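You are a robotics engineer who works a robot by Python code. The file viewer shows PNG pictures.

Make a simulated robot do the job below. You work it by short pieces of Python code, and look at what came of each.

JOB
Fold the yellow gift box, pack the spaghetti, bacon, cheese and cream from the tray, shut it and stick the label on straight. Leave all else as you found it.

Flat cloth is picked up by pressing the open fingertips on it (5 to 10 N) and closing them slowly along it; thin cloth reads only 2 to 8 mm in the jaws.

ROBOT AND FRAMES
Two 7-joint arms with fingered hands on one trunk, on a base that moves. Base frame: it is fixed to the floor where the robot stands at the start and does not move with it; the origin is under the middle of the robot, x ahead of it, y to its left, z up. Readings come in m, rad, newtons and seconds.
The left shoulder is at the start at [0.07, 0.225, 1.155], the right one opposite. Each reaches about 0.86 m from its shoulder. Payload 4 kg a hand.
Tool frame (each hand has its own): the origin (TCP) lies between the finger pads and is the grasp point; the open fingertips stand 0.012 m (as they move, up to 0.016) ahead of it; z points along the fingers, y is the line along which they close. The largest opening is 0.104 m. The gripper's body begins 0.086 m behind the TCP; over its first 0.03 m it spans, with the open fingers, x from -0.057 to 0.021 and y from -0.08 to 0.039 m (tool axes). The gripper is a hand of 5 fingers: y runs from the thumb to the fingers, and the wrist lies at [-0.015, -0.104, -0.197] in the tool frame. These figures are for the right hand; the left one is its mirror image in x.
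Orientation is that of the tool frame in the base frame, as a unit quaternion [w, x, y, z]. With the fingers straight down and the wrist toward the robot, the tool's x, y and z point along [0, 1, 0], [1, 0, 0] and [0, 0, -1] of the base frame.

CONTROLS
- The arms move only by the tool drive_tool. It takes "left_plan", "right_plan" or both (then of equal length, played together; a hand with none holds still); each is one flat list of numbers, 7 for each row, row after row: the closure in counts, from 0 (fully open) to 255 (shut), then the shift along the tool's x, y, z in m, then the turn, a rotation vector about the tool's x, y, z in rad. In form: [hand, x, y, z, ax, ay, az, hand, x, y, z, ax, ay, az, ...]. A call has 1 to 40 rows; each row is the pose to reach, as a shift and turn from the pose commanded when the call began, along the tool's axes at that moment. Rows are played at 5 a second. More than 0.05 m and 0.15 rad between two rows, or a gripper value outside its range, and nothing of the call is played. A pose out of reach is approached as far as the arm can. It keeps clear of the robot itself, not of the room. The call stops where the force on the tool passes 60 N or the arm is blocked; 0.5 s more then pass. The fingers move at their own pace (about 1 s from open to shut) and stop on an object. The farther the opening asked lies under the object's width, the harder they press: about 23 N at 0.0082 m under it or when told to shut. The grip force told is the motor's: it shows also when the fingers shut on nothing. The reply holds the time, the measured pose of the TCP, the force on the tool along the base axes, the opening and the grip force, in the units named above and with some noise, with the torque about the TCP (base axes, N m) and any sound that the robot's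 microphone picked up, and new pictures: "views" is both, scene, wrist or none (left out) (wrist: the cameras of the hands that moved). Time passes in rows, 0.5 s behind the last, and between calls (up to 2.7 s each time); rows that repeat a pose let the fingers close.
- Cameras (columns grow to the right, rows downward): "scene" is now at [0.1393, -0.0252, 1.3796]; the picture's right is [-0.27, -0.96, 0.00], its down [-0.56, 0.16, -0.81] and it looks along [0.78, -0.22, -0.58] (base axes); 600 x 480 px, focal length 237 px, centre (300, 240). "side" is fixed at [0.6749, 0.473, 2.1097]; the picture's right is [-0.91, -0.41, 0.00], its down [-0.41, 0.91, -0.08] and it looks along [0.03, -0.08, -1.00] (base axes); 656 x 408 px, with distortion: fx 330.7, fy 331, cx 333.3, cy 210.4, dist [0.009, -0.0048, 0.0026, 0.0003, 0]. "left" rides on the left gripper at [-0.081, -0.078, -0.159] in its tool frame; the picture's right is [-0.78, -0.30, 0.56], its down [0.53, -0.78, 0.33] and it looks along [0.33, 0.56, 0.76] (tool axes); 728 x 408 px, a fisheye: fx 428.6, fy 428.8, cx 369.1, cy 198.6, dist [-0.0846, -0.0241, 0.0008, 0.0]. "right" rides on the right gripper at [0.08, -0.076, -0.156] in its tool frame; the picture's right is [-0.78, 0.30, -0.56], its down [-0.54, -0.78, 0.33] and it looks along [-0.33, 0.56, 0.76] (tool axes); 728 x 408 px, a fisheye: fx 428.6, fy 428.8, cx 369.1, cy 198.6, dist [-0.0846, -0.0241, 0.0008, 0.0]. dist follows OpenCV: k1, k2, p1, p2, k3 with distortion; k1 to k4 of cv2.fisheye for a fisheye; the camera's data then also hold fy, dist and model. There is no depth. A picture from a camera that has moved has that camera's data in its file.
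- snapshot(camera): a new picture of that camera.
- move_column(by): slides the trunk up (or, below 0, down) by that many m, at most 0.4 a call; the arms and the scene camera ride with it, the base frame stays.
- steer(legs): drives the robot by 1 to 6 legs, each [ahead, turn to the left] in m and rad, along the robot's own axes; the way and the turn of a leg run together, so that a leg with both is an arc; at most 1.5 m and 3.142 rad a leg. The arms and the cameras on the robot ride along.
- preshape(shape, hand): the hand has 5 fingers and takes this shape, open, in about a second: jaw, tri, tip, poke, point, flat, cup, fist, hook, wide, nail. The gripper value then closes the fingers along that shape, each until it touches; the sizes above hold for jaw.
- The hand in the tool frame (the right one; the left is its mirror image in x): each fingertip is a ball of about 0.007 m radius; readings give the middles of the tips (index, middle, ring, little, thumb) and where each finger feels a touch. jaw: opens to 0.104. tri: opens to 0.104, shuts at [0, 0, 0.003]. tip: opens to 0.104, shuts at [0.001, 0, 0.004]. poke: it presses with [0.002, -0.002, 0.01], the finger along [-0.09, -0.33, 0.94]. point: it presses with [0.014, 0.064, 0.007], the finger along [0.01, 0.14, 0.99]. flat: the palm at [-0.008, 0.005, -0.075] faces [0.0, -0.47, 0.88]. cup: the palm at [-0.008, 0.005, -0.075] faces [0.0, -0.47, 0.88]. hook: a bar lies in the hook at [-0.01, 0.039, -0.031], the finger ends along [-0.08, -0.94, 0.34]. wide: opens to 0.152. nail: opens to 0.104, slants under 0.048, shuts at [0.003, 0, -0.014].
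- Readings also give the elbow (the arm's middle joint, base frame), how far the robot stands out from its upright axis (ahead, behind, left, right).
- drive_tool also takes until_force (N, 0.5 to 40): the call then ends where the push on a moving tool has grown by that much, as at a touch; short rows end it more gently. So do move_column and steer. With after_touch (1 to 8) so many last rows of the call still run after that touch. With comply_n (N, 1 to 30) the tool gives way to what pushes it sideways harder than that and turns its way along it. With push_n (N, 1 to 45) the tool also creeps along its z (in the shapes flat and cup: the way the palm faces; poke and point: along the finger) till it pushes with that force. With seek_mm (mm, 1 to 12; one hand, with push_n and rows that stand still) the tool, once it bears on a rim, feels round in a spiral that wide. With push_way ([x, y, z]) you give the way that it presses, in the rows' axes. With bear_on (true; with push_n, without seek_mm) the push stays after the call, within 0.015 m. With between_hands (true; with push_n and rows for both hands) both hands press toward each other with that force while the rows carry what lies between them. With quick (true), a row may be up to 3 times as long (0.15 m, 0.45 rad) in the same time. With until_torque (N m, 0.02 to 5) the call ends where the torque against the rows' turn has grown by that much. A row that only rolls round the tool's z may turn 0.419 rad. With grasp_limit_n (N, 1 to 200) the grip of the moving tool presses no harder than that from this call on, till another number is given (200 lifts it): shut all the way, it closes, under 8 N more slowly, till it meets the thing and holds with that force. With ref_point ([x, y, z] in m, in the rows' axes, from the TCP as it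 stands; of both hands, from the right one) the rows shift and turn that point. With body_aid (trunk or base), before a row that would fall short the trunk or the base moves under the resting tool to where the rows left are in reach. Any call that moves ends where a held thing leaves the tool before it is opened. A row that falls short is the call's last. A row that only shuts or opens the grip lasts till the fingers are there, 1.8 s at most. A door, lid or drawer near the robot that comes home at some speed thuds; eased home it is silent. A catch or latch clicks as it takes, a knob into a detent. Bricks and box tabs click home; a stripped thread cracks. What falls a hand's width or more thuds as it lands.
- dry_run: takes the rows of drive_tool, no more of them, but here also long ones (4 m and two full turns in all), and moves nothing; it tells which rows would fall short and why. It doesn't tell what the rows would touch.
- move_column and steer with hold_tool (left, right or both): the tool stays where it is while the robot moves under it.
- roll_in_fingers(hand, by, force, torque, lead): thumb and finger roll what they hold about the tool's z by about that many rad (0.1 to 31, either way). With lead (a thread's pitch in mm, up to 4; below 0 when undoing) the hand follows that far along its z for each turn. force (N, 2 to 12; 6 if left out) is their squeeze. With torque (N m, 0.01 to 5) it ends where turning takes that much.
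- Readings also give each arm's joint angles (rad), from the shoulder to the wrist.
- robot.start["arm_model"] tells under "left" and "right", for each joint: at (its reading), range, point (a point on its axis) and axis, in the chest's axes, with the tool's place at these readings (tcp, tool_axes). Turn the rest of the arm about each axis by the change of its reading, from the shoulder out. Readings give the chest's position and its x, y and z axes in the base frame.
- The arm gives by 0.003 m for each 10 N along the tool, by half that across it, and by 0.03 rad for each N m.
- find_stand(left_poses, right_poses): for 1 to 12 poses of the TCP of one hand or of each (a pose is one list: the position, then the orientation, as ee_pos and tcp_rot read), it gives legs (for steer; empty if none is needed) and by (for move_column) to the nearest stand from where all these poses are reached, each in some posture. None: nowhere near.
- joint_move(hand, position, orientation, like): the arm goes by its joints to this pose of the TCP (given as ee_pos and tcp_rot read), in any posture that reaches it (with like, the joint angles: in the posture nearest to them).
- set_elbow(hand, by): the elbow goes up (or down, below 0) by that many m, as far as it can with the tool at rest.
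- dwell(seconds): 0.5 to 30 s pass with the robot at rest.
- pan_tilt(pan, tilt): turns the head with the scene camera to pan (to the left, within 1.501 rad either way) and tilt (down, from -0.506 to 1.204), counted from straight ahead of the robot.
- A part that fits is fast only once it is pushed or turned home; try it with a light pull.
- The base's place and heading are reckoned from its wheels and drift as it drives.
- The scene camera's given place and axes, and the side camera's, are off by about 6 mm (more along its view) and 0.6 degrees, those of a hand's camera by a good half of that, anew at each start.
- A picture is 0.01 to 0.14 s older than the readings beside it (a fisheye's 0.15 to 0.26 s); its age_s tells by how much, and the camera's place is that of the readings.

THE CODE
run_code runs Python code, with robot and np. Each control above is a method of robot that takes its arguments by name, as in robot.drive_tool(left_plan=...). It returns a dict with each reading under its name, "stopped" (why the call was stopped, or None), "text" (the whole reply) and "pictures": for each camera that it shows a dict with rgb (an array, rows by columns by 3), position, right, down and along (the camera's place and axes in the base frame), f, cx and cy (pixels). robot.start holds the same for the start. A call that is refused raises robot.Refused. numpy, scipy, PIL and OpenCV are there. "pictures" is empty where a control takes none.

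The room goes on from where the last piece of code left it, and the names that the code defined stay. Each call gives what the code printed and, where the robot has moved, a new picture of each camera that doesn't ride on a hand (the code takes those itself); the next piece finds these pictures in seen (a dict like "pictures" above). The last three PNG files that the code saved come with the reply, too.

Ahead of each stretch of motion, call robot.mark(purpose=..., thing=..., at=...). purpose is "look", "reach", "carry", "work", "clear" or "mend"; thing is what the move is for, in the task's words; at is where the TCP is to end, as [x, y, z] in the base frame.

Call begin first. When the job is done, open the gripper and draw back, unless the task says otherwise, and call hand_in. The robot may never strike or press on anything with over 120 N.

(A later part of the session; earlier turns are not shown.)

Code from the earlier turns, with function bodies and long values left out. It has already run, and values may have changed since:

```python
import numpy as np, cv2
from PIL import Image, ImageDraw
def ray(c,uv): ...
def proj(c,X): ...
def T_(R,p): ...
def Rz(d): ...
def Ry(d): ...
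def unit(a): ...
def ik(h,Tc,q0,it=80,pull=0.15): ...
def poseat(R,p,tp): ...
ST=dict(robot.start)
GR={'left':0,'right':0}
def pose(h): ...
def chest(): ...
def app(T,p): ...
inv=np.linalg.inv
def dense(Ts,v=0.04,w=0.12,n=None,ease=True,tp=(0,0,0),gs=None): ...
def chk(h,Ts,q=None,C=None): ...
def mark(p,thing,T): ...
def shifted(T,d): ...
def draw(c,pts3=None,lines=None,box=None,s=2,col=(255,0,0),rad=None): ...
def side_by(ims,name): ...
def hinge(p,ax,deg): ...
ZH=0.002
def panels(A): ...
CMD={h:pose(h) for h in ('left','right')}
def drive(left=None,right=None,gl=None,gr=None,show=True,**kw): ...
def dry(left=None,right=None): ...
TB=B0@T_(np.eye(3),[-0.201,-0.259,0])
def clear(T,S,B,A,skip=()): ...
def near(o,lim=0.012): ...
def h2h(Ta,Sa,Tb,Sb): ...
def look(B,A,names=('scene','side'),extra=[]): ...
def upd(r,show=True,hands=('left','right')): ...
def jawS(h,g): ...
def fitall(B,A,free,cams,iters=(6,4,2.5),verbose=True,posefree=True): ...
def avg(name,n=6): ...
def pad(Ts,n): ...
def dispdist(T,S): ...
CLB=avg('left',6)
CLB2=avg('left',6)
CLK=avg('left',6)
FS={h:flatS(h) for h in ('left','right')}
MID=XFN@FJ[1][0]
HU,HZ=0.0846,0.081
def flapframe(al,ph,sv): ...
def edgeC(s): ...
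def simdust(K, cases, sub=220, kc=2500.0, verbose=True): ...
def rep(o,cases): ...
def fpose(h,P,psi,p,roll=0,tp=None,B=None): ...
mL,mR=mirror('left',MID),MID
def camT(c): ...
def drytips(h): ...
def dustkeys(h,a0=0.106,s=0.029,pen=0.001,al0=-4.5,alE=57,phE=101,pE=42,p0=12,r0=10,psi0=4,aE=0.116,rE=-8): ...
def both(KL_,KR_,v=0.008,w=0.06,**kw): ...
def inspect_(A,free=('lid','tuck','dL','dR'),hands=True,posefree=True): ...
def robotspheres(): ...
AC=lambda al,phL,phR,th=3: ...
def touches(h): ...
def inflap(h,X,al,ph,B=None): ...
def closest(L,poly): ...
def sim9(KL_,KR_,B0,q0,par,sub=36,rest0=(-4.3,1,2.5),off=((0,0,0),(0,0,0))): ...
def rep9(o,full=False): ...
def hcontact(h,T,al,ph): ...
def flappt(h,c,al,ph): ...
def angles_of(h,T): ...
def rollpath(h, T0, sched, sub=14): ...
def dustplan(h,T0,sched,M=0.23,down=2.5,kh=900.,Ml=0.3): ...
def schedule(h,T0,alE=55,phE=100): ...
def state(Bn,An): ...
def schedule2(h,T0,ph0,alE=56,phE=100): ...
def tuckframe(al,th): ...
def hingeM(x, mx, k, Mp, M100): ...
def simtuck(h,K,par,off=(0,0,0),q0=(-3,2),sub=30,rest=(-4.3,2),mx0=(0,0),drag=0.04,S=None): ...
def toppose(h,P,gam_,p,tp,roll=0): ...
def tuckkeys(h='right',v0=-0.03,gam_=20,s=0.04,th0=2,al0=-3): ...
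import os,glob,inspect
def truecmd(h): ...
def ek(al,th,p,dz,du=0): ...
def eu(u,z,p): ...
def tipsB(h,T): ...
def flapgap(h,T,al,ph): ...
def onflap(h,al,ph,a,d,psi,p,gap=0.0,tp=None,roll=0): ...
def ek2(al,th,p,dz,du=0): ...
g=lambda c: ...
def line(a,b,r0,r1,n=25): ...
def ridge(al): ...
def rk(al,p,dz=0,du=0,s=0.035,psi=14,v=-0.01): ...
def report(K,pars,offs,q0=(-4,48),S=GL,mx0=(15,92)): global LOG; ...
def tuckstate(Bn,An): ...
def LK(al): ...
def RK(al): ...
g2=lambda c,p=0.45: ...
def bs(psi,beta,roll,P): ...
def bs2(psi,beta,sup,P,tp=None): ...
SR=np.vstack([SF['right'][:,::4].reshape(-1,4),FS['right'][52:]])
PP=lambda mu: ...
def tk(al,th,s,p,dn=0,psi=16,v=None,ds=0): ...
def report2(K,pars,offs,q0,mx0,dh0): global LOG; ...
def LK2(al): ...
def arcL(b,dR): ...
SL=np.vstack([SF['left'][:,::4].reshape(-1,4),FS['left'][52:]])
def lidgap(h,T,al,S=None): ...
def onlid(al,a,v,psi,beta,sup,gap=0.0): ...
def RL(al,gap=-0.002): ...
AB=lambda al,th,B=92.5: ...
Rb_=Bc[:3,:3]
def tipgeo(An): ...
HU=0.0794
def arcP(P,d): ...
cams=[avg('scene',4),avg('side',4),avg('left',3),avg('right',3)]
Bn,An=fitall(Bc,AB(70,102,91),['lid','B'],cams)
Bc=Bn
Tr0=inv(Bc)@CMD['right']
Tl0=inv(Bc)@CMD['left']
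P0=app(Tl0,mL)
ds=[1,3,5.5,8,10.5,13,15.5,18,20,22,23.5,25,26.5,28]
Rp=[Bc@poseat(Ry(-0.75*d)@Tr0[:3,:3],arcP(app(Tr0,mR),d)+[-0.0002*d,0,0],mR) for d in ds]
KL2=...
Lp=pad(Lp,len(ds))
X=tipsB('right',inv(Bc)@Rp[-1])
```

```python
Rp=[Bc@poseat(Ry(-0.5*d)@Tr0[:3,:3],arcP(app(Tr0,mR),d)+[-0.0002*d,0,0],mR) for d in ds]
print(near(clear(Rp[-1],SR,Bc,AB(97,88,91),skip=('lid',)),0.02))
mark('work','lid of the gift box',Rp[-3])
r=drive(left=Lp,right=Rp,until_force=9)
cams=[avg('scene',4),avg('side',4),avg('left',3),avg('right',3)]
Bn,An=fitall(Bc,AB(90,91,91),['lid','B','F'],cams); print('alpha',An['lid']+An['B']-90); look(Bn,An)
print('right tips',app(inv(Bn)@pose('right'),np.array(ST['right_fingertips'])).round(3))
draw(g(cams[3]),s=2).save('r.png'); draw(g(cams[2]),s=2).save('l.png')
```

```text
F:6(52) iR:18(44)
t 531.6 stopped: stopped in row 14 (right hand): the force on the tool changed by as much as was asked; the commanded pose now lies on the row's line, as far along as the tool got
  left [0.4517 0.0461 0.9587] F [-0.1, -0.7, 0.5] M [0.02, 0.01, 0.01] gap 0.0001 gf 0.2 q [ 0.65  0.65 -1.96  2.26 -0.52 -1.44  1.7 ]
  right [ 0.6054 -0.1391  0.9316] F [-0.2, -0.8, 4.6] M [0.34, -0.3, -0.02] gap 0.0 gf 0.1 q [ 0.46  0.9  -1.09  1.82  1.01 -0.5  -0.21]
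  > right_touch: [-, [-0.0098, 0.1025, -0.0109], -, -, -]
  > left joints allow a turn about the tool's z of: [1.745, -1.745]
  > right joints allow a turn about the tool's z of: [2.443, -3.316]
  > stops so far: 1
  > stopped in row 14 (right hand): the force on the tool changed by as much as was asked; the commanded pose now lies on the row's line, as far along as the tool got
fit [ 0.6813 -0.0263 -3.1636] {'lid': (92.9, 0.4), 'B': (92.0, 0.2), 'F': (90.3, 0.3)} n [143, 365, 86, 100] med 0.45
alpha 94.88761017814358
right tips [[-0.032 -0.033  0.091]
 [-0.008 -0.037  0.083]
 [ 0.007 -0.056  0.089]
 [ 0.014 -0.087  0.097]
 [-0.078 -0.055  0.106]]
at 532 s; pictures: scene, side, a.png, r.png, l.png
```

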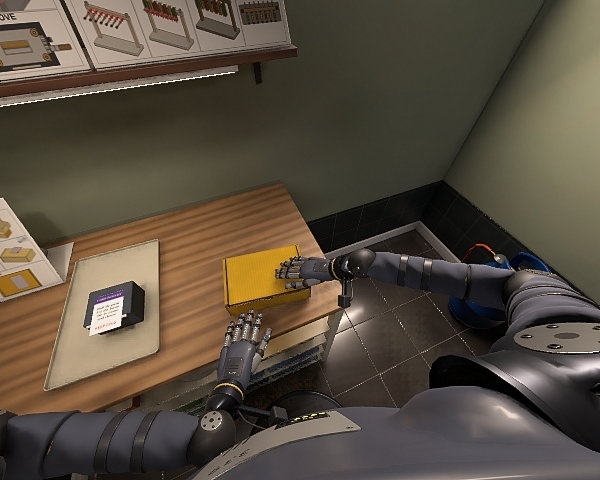

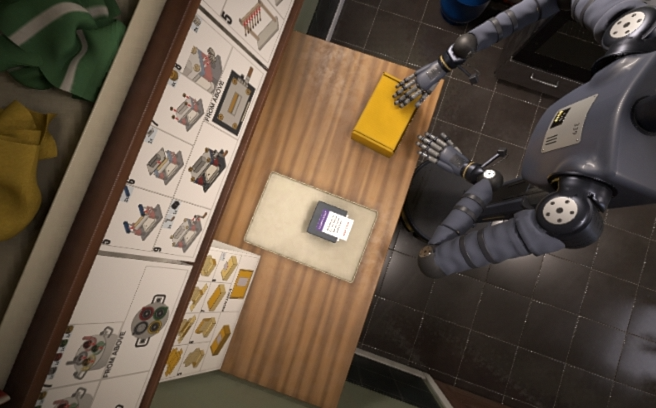

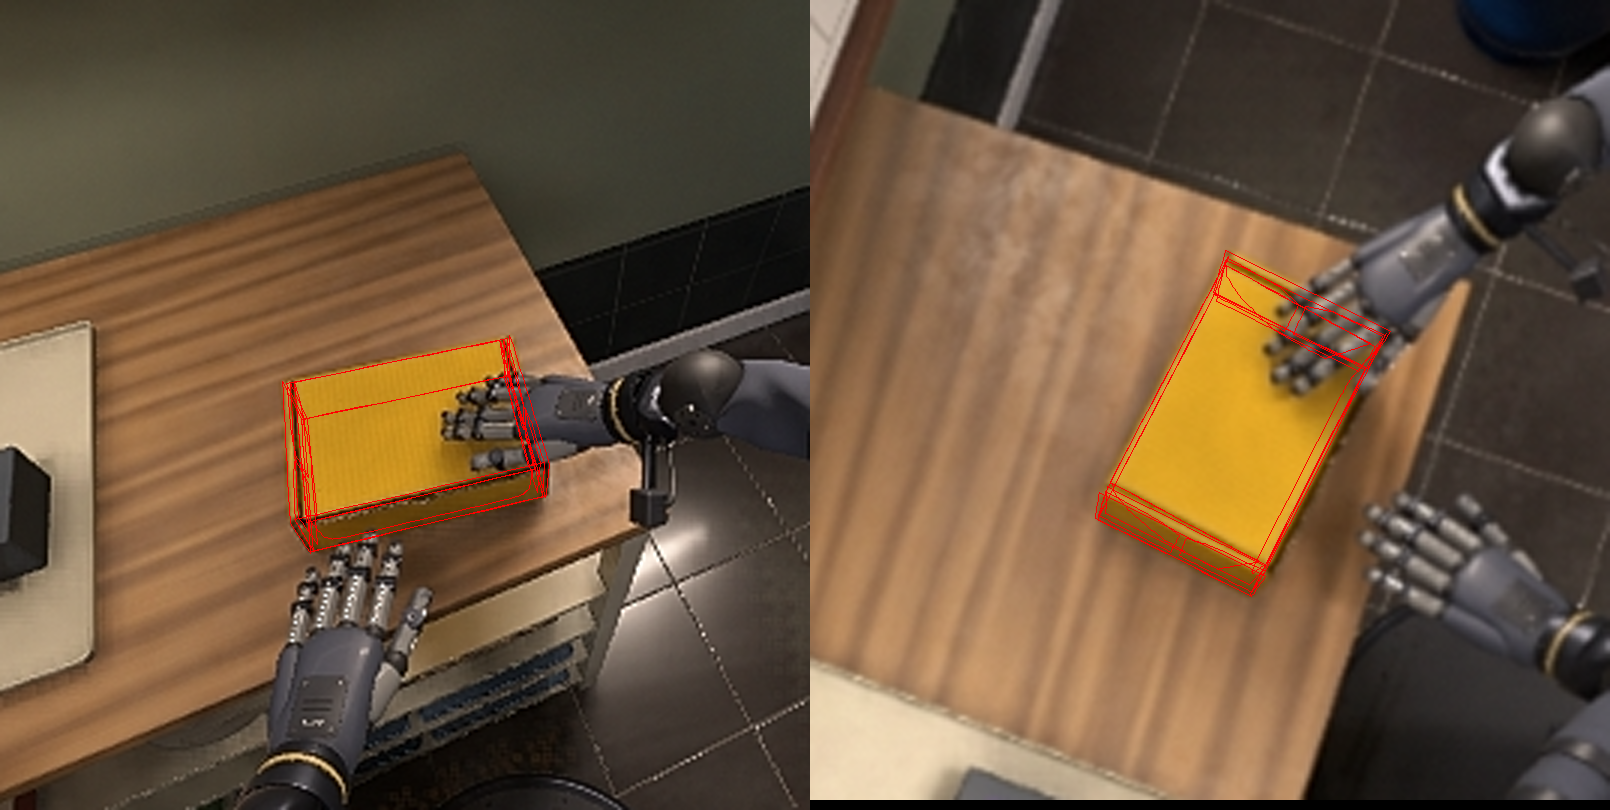

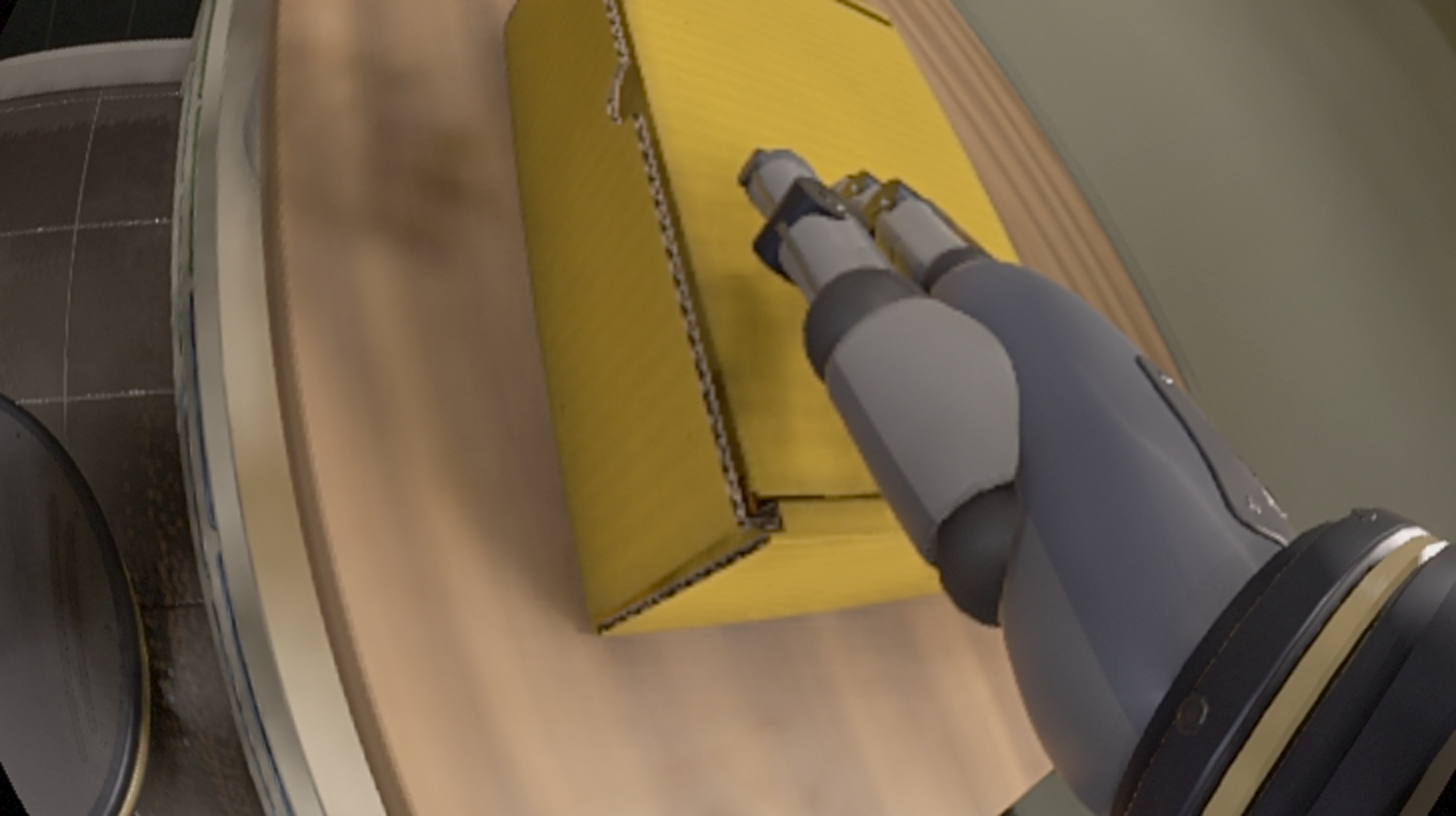

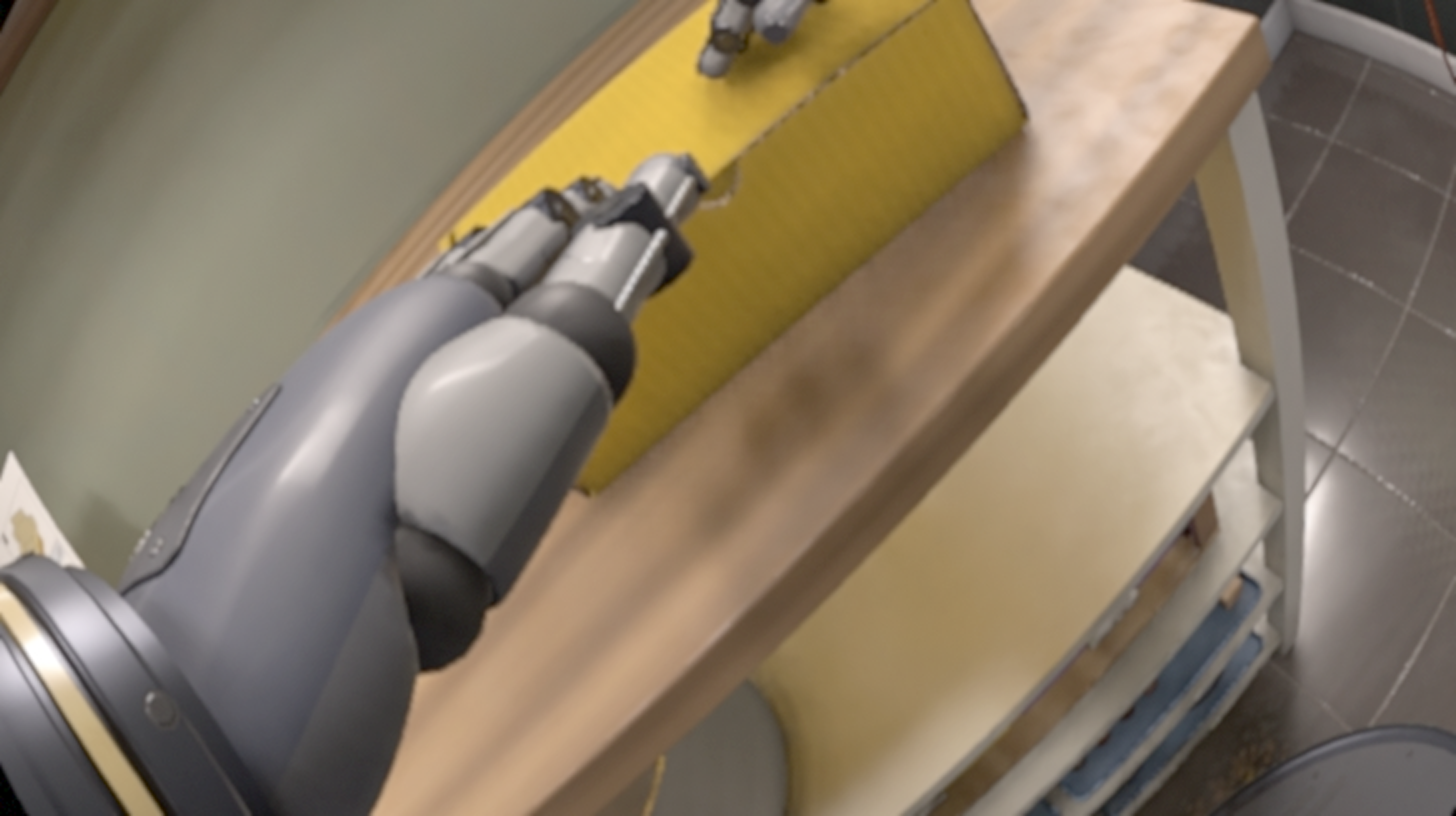

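```python
Bc=Bn
for nm in ('CLB','CLB2','CLK'):
    c=globals()[nm]; print(nm,type(c),c['rgb'].shape,np.round(c['position'],3))
draw(CLB,s=2).save('l.png'); draw(CLB2,s=2).save('r.png'); draw(CLK,s=2).save('a.png')
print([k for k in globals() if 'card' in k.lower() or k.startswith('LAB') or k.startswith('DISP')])
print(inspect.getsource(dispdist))
```

```text
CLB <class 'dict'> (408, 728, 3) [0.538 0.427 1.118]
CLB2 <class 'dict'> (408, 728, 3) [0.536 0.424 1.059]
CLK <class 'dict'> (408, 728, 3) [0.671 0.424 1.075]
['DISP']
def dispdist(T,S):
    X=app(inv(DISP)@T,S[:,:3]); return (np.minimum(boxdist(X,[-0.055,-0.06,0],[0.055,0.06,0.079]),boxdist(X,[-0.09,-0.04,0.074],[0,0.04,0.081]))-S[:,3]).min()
at 532 s; pictures: l.png, r.png, a.png
```

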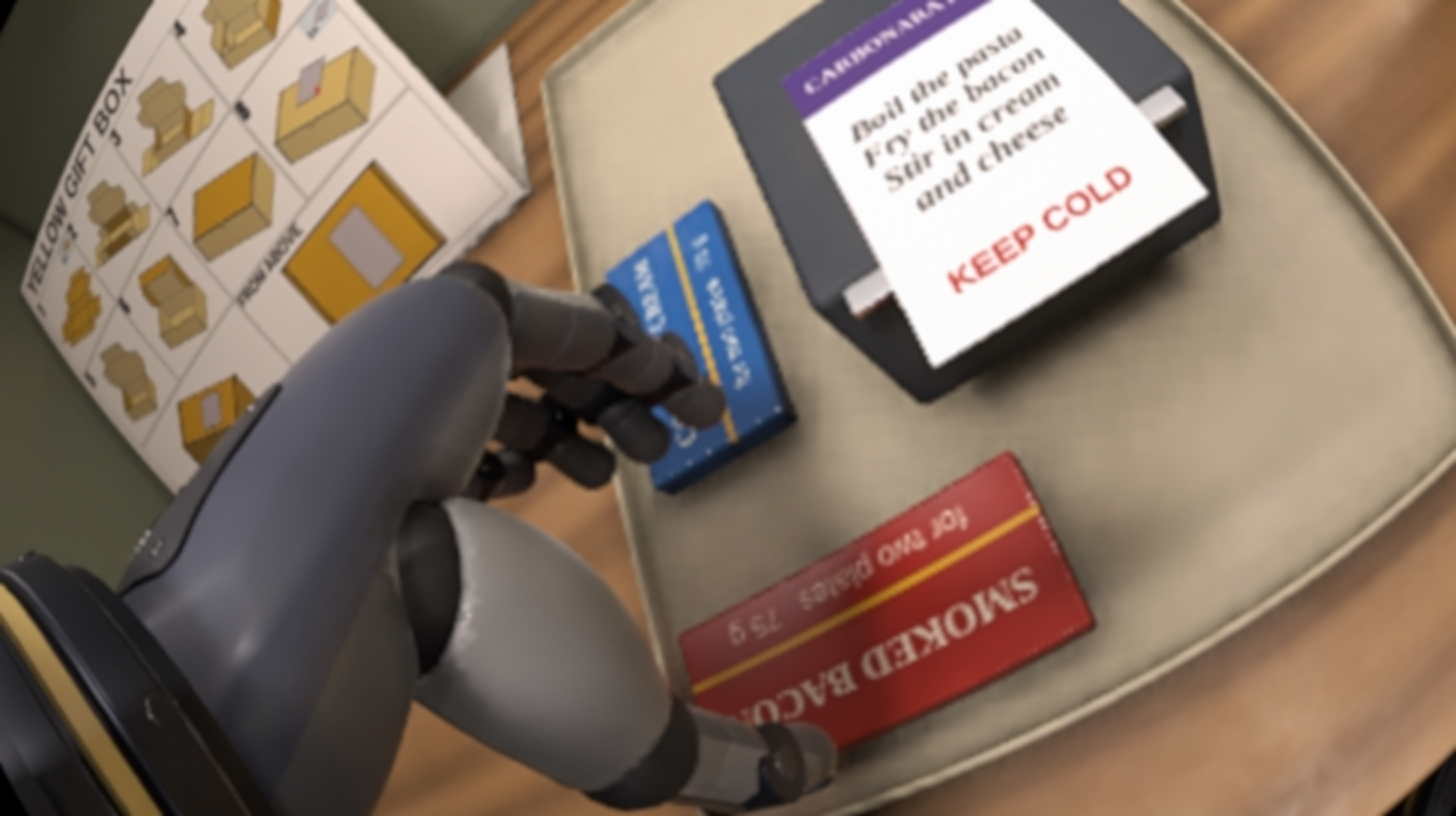

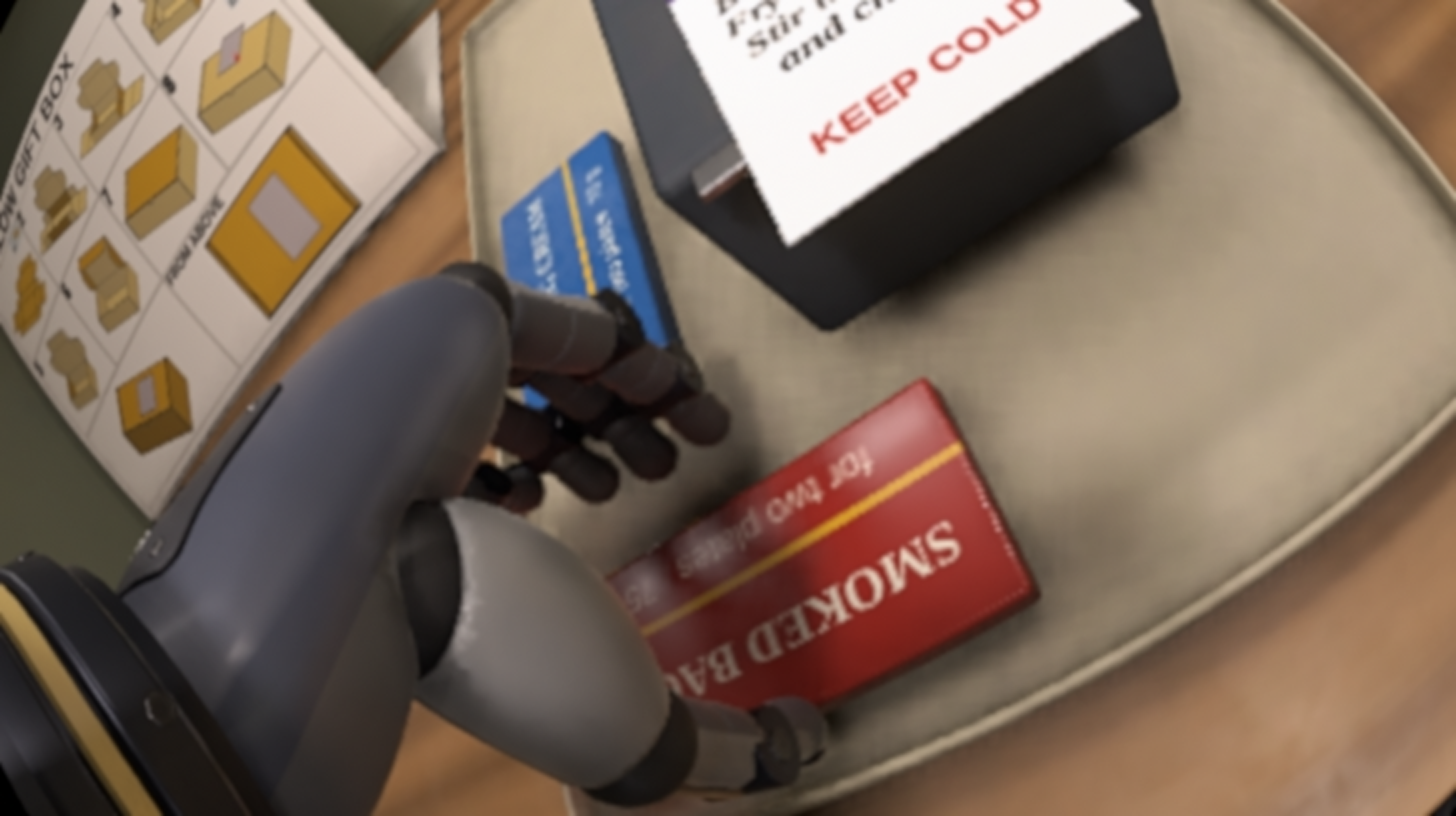

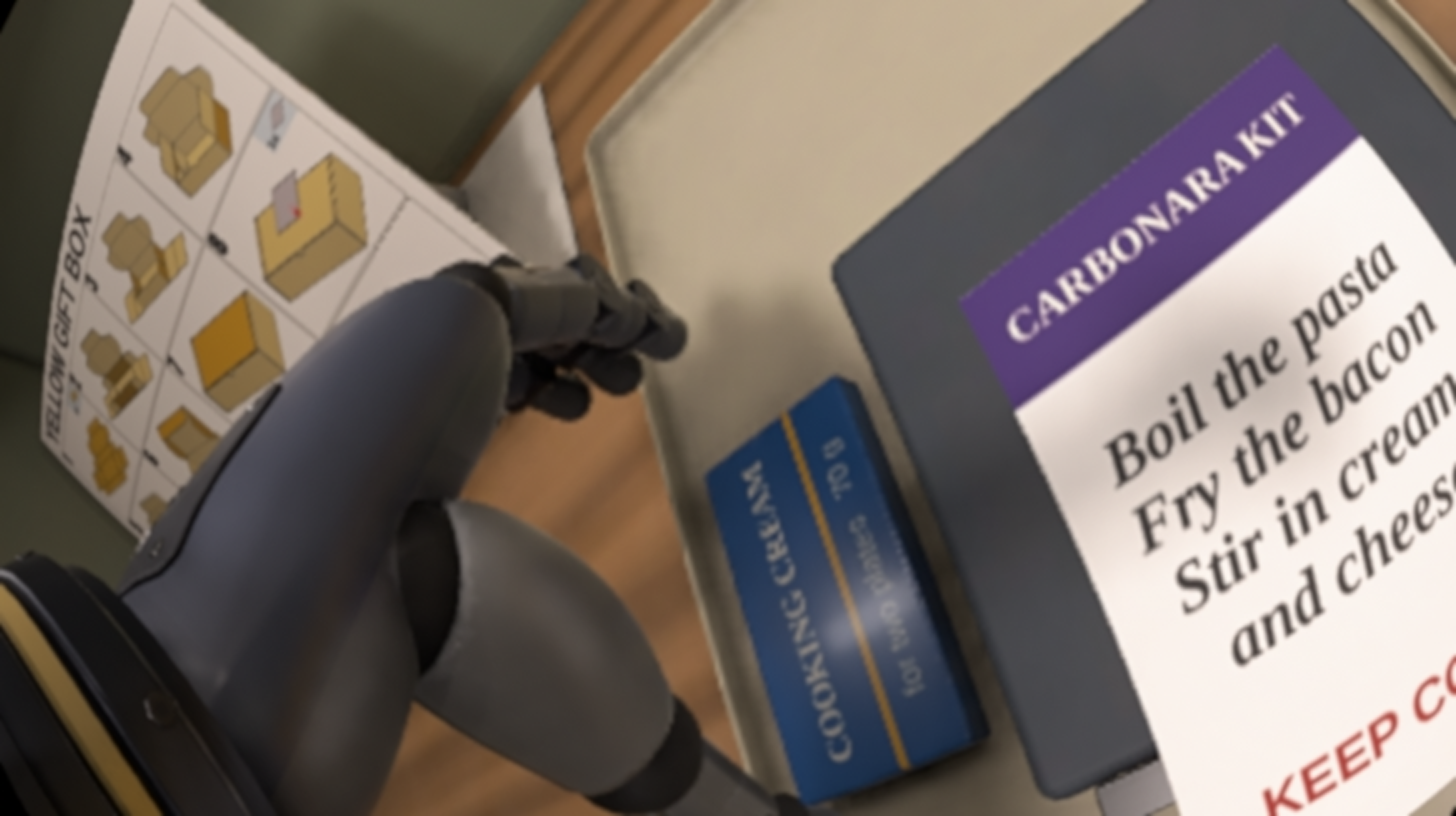

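```python
def rect(c,quad,W=500,H=330,m=0.35):
    d=np.array([ray(c,uv) for uv in quad]); Rm=np.array([c['right'],c['down'],c['along']]); 
    z=unit(d.mean(0)); x=unit(np.cross(c['down'],z)); y=np.cross(z,x); Rv=np.array([x,y,z]); p=d@Rv.T; p=p[:,:2]/p[:,2:]
    Hm=cv2.getPerspectiveTransform(np.float32([[0,0],[1,0],[1,1],[0,1]]),p.astype(np.float32))
    U,V=np.meshgrid(np.linspace(-m,1+m,int(W*(1+2*m))),np.linspace(-m,1+m,int(H*(1+2*m)))); q=np.stack([U,V,np.ones_like(U)],-1)@Hm.T; q=q/q[...,2:]
    uv=proj(c,np.array(c['position'])+q.reshape(-1,3)@Rv).reshape(U.shape+(2,)).astype(np.float32)
    return cv2.remap(np.ascontiguousarray(c['rgb']),uv[...,0],uv[...,1],cv2.INTER_CUBIC)
quad=[((np.array(p)+0.5)/2-0.5) for p in [(206,244),(290,125),(360,205),(270,317)]]
im=rect(CLB2,quad); Image.fromarray(np.clip((im/255.)**0.7*255,0,255).astype(np.uint8)).save('a.png'); print(im.shape)
draw(g(CLB2),box=(0,0,230,260),s=5).save('l.png')
```

```text
(561, 850, 3)
at 532 s; pictures: a.png, l.png
```

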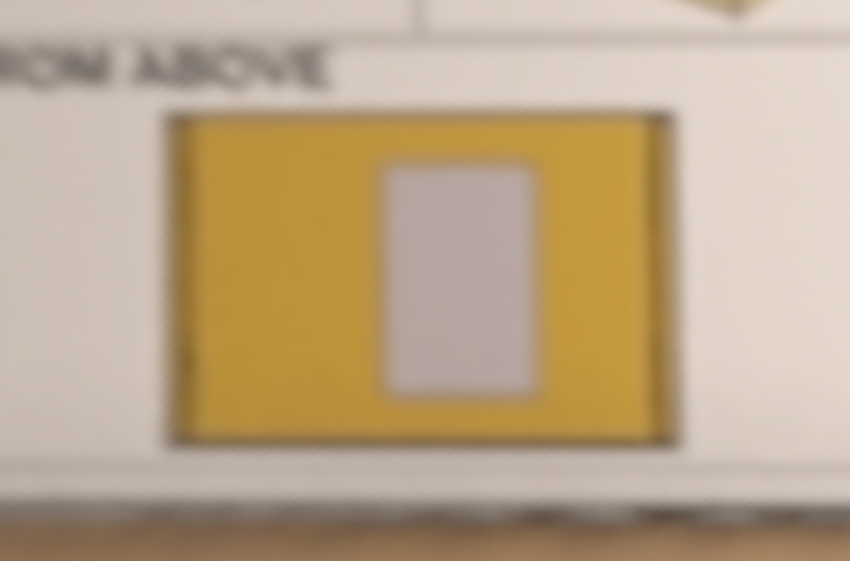

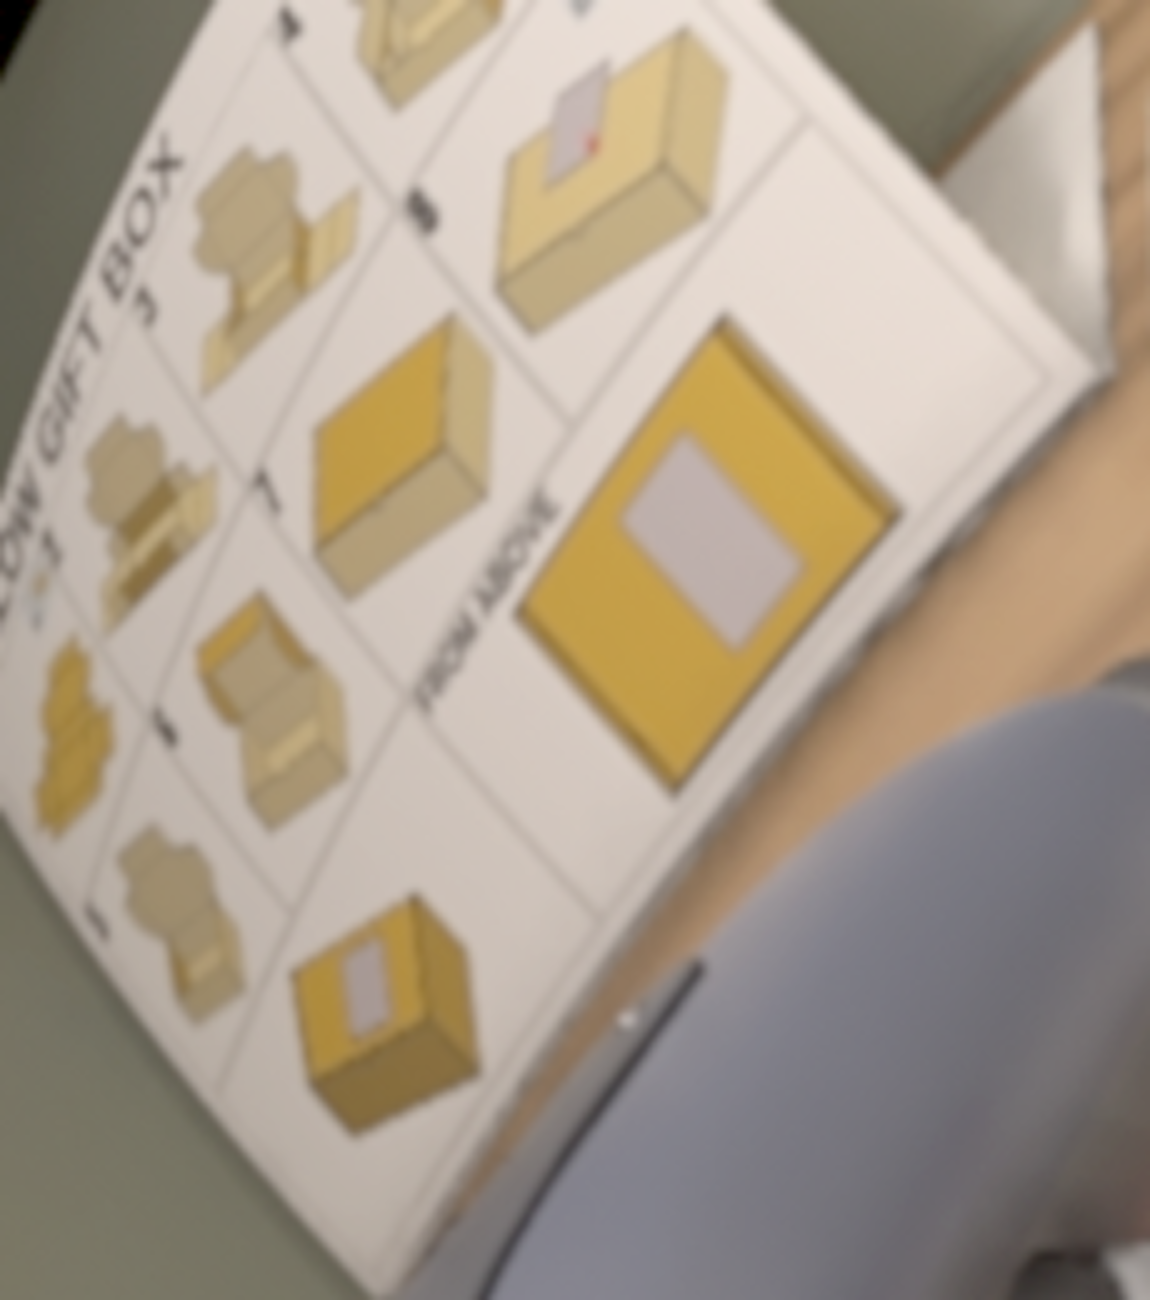

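```python
cs_=avg('scene',8); cd2=avg('side',8)
LC0=np.array([[0.636,0.382,0.9585],[0.750,0.390,0.9585],[0.746,0.466,0.9585],[0.632,0.457,0.9585]])
ims=[]
for c,hw,s in ((cs_,45,8),(cd2,30,12)):
    u,v=proj(c,LC0.mean(0)); ims.append(draw(c,lines=[np.vstack([LC0,LC0[:1]])],box=(int(u-hw),int(v-hw),int(u+hw),int(v+hw)),s=s))
side_by(ims,'a.png')
def pinchR(yaw,p): return Rz(yaw)@Ry(p)@np.array([[0,0,1.],[1,0,0],[0,1,0]])
print(pinchR(0,0),np.linalg.det(pinchR(0,0)),pinchR(0,90).round(2))
qL=np.array(ST['left_joint angles']); SJ=jawS('left',190)
print('table front edge x at y=0.42 / -0.04:',[ (lambda a,b,y:(a+(b-a)*(y-a[1])/(b[1]-a[1]))[0])(TB[:3,3],app(TB,[0,1.3,0]),y).round(3) for y in (0.42,-0.04)])
for dz in (0,-0.1):
  C_=shifted(chest(),[0,0,dz])
  for p in (10,15,20,25,30):
    Tp=T_(pinchR(3.3,p),[0.644,0.420,0.9595]); Tq=Bc@T_(pinchR(0,p),[-0.046,-0.019,0.105])
    q1,e1,m1=ik('left',inv(C_)@Tp,qL,120,0.05); q2,e2,m2=ik('left',inv(C_)@Tq,q1,120,0.05)
    print(dz,p,'pick',q1.round(2),'e %.3f m %.2f'%(e1,m1),'table %.3f'%clear(Tp,SJ,Bc,AB(91,91))['table'][0],'| place',q2.round(2),'e %.3f m %.2f'%(e2,m2),near(clear(Tq,SJ,Bc,AB(91,91,91)),0.02))
```

```text
[[0. 0. 1.]
 [1. 0. 0.]
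 [0. 1. 0.]] 1.0 [[ 0.  1.  0.]
 [ 1.  0.  0.]
 [ 0.  0. -1.]]
table front edge x at y=0.42 / -0.04: [np.float64(0.476), np.float64(0.514)]
0 10 pick [ 0.26  0.82 -1.33  1.   -1.69 -1.59  2.96] e 0.000 m 0.05 table -0.013 | place [ 0.28  0.07 -1.39  1.06 -1.85 -1.48  2.2 ] e 0.000 m 0.47 F:-8(40) tuck:-6(39) lid:-6(39)
0 15 pick [ 0.26  0.89 -1.35  1.12 -1.65 -1.5   2.9 ] e 0.000 m 0.10 table 0.003 | place [ 0.26  0.11 -1.36  1.18 -1.79 -1.4   2.12] e 0.000 m 0.51 F:-4(40) lid:-4(36) tuck:-3(39)
0 20 pick [ 0.26  0.96 -1.36  1.24 -1.6  -1.42  2.85] e 0.000 m 0.15 table 0.019 | place [ 0.24  0.13 -1.34  1.28 -1.72 -1.32  2.04] e 0.000 m 0.54 lid:-4(36) F:-2(39) tuck:0(39)
0 25 pick [ 0.27  1.02 -1.38  1.33 -1.54 -1.34  2.8 ] e 0.000 m 0.20 table 0.036 | place [ 0.23  0.16 -1.31  1.37 -1.63 -1.26  1.95] e 0.000 m 0.56 lid:-3(36) F:1(39) tuck:2(38)
0 30 pick [ 0.29  1.08 -1.39  1.42 -1.48 -1.25  2.76] e 0.000 m 0.24 table 0.052 | place [ 0.21  0.17 -1.29  1.45 -1.53 -1.21  1.85] e 0.000 m 0.58 lid:-3(36) F:4(39) tuck:4(38)
-0.1 10 pick [ 0.28  1.12 -1.33  1.5  -1.61 -1.52  2.75] e 0.000 m 0.25 table -0.013 | place [ 0.28  0.2  -1.33  1.52 -1.79 -1.33  1.89] e 0.000 m 0.60 F:-8(40) tuck:-6(39) lid:-6(39)
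-0.1 15 pick [ 0.31  1.18 -1.37  1.58 -1.55 -1.45  2.72] e 0.000 m 0.28 table 0.003 | place [ 0.26  0.21 -1.31  1.6  -1.7  -1.28  1.8 ] e 0.000 m 0.61 F:-4(40) lid:-4(36) tuck:-3(39)
-0.1 20 pick [ 0.34  1.24 -1.4   1.66 -1.49 -1.38  2.69] e 0.000 m 0.32 table 0.019 | place [ 0.25  0.22 -1.29  1.67 -1.6  -1.24  1.71] e 0.000 m 0.62 lid:-4(36) F:-2(39) tuck:0(39)
-0.1 25 pick [ 0.38  1.29 -1.43  1.73 -1.42 -1.3   2.65] e 0.000 m 0.35 table 0.036 | place [ 0.25  0.22 -1.27  1.74 -1.48 -1.22  1.62] e 0.000 m 0.63 lid:-3(36) F:1(39) tuck:2(38)
-0.1 30 pick [ 0.41  1.34 -1.44  1.8  -1.35 -1.22  2.62] e 0.000 m 0.38 table 0.052 | place [ 0.25  0.23 -1.26  1.8  -1.36 -1.22  1.52] e 0.000 m 0.63 lid:-3(36) F:4(39) tuck:4(38)
at 532 s; pictures: a.png
```

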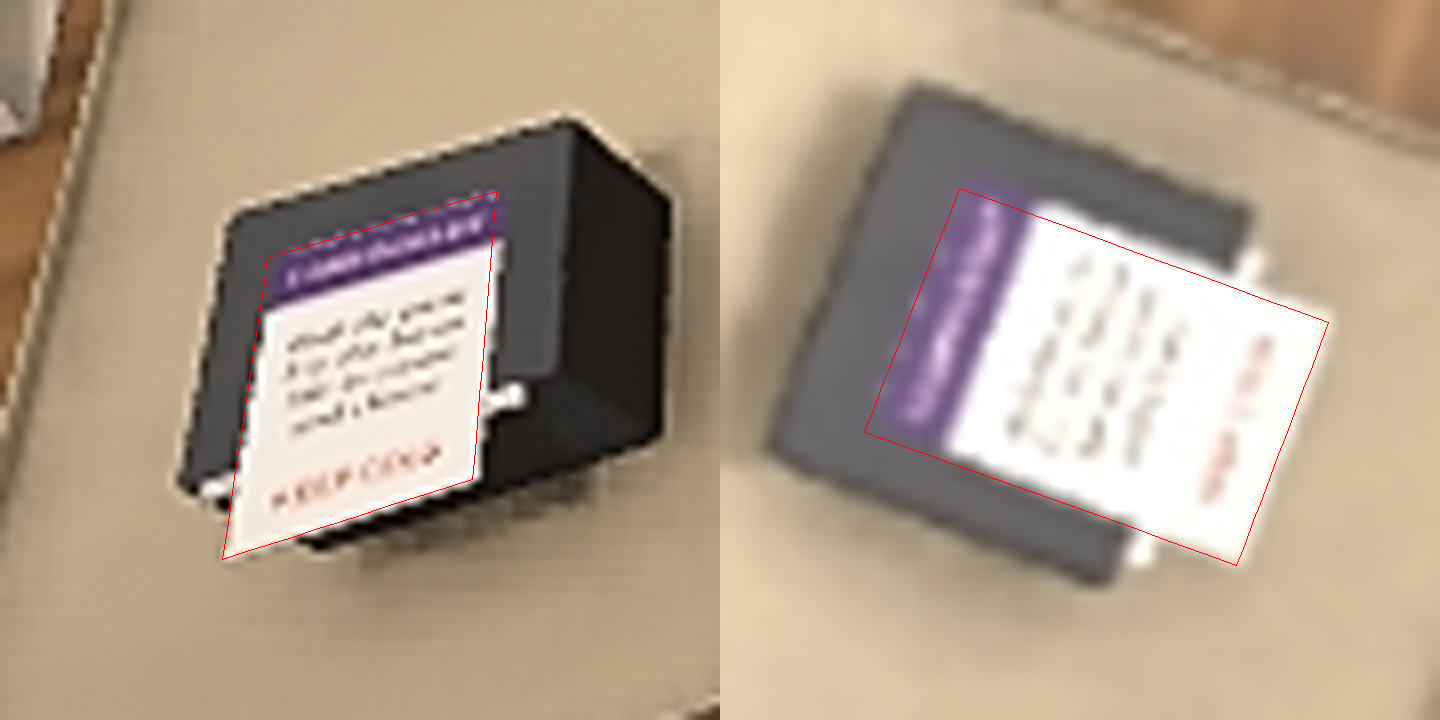

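```python
Tl_,_,_,_=truecmd('left'); Tr_,ftr,_,_=truecmd('right')
print('diff',Tl_[:3,3]-CMD['left'][:3,3],Tr_[:3,3]-CMD['right'][:3,3]); CMD['left']=Tl_.copy(); CMD['right']=Tr_.copy()
LABh=3.3; LABc=np.array([0.6925,0.4222,0.9585])
Tgr=T_(pinchR(LABh,23),LABc+Rz(LABh)@[-0.0565+0.0115,0,0.001]); Tpre=shifted(Tgr,Rz(LABh)@[-0.048,0,0.0])
KLp=[CMD['left'],T_(pinchR(-8,60),[0.50,0.19,0.995]),T_(pinchR(1,33),[0.555,0.37,0.985]),Tpre]
Lp=dense(KLp,v=0.032,w=0.11); gl=list(np.round(np.interp(np.arange(len(Lp)),[1,len(Lp)-4],[0,178])))
for T,g_ in zip(Lp,gl): 
    S_=jawS('left',g_); X=app(T,S_[:,:3]); print(T[:3,3].round(3),g_,near(clear(T,S_,Bc,AB(91,91,91)),0.04),'disp %.3f'%dispdist(T,S_),'low %.3f'%(X[X[:,0]>0.50,2]-S_[X[:,0]>0.50,3]).min() if (X[:,0]>0.5).any() else '')
X=app(Tgr,jawS('left',178)[:,:3]); print(np.c_[X[:,0],X[:,2]-jawS('left',178)[:,3]][X[:,2]-jawS('left',178)[:,3]<0.925].round(3).tolist())
r=dry(left=Lp+[Tgr,shifted(Tgr,[-0.03,0,0.03])]); chk('left',Lp+[Tgr])
```

```text
diff [ 0.0004  0.0014 -0.0001] [ 0.0003 -0.001  -0.0017]
[0.456 0.06  0.964] 0.0  disp 0.309 low 0.968
[0.465 0.084 0.973] 0.0  disp 0.285 low 0.980
[0.475 0.113 0.982] 18.0  disp 0.258 low 0.991
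[0.484 0.141 0.99 ] 36.0  disp 0.231 low 1.000
[0.494 0.17  0.994] 53.0  disp 0.205 low 1.005
[0.503 0.199 0.995] 71.0  disp 0.180 low 1.007
[0.511 0.23  0.995] 89.0  disp 0.155 low 1.007
[0.519 0.261 0.994] 107.0  disp 0.131 low 1.007
[0.527 0.293 0.992] 125.0  disp 0.109 low 0.958
[0.535 0.323 0.99 ] 142.0  disp 0.091 low 0.957
[0.546 0.351 0.987] 160.0  disp 0.077 low 0.956
[0.558 0.376 0.984] 178.0  disp 0.064 low 0.955
[0.577 0.397 0.974] 178.0  disp 0.044 low 0.944
[0.593 0.411 0.964] 178.0  disp 0.027 low 0.934
[0.6   0.417 0.96 ] 178.0  disp 0.019 low 0.929
[[0.504, 0.924], [0.478, 0.914], [0.451, 0.904], [0.425, 0.894], [0.467, 0.924]]
dry: every row is in reach
left fingertips at the last pose, as now bent (base frame): [[0.633, 0.408, 1.087], [0.64, 0.432, 1.095], [0.632, 0.452, 1.088], [0.611, 0.474, 1.073], [0.599, 0.378, 1.059]]
margins 0.23 0.21 0.18 0.18 0.19 0.23 0.29 0.36 0.45 0.55 0.51 0.41 0.31 0.24 0.21 0.18 q [ 0.16  0.97 -1.18  1.29 -1.66 -1.29  2.83]
at 532 s; pictures: scene, side
```

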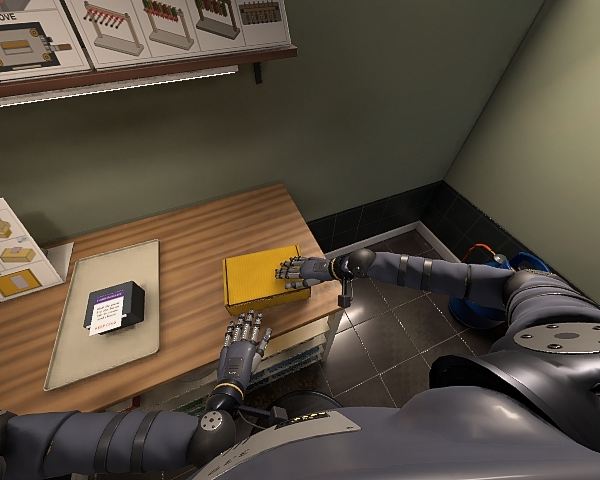

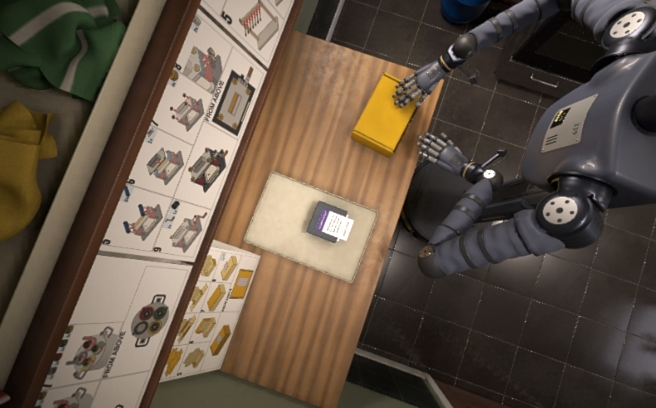

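```python
mark('reach','label',Tgr)
r=robot.preshape(shape='tri',hand='left'); upd(r,False); GR['left']=0
Tr0=inv(Bc)@CMD['right']
KRw=[Tr0,shifted(Tr0,[0.001,-0.002,0.016]),poseat(Tr0[:3,:3],[0.002,-0.082,0.110],mR)]
Rp=pad(dense([Bc@T for T in KRw],v=0.008,w=0.05,tp=mR),len(Lp))[:len(Lp)]
print(near(clear(Rp[-1],SR,Bc,AB(90,91,91)),0.03))
r=drive(left=Lp,right=Rp,gl=gl)
print(np.array(ST['left_fingertips']))
cams=[avg('scene',5),avg('side',5),avg('left',4),avg('right',4)]
Bn,An=fitall(Bc,AB(90,91,91),['lid','B','F'],cams[:2]+cams[3:]); print('alpha',An['lid']+An['B']-90); look(Bn,An)
draw(g(cams[3]),s=2).save('r.png'); draw(cams[2],s=2).save('l.png')
```

```text
lid:20(13) dR:25(26) iR:28(26)
t 536.1 stopped: None
  left [0.5983 0.4152 0.9599] F [0.0, -0.5, -0.1] M [-0.02, 0.0, 0.01] gap 0.0389 gf 0.8 q [ 0.55  1.03 -1.94  1.39 -1.35 -1.66  2.81]
  right [ 0.611  -0.1852  0.957 ] F [-0.5, 0.2, 0.7] M [0.02, -0.02, -0.01] gap 0.0 gf 0.0 q [ 0.51  1.03 -1.09  1.84  1.23 -0.51 -0.35]
  > left joints allow a turn about the tool's z of: [2.269, -0.349]
  > right joints allow a turn about the tool's z of: [0.0, -3.142]
  > stops so far: 1
  err left [-0.0014 -0.0016  0.0004] 0.001
  err right [-0.0005  0.0011  0.0011] 0.007
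[[-0.0091  0.0329  0.0035]
 [ 0.0094  0.0232  0.0042]
 [ 0.0256 -0.0068 -0.055 ]
 [ 0.0362 -0.0086 -0.0622]
 [-0.0011 -0.0242  0.0034]]
fit [ 0.6818 -0.0274 -3.356 ] {'lid': (84.2, 0.4), 'B': (92.2, 0.2), 'F': (89.8, 0.3)} n [136, 471, 118] med 0.46
alpha 86.38158228709875
at 536 s; pictures: scene, side, a.png, r.png, l.png
```

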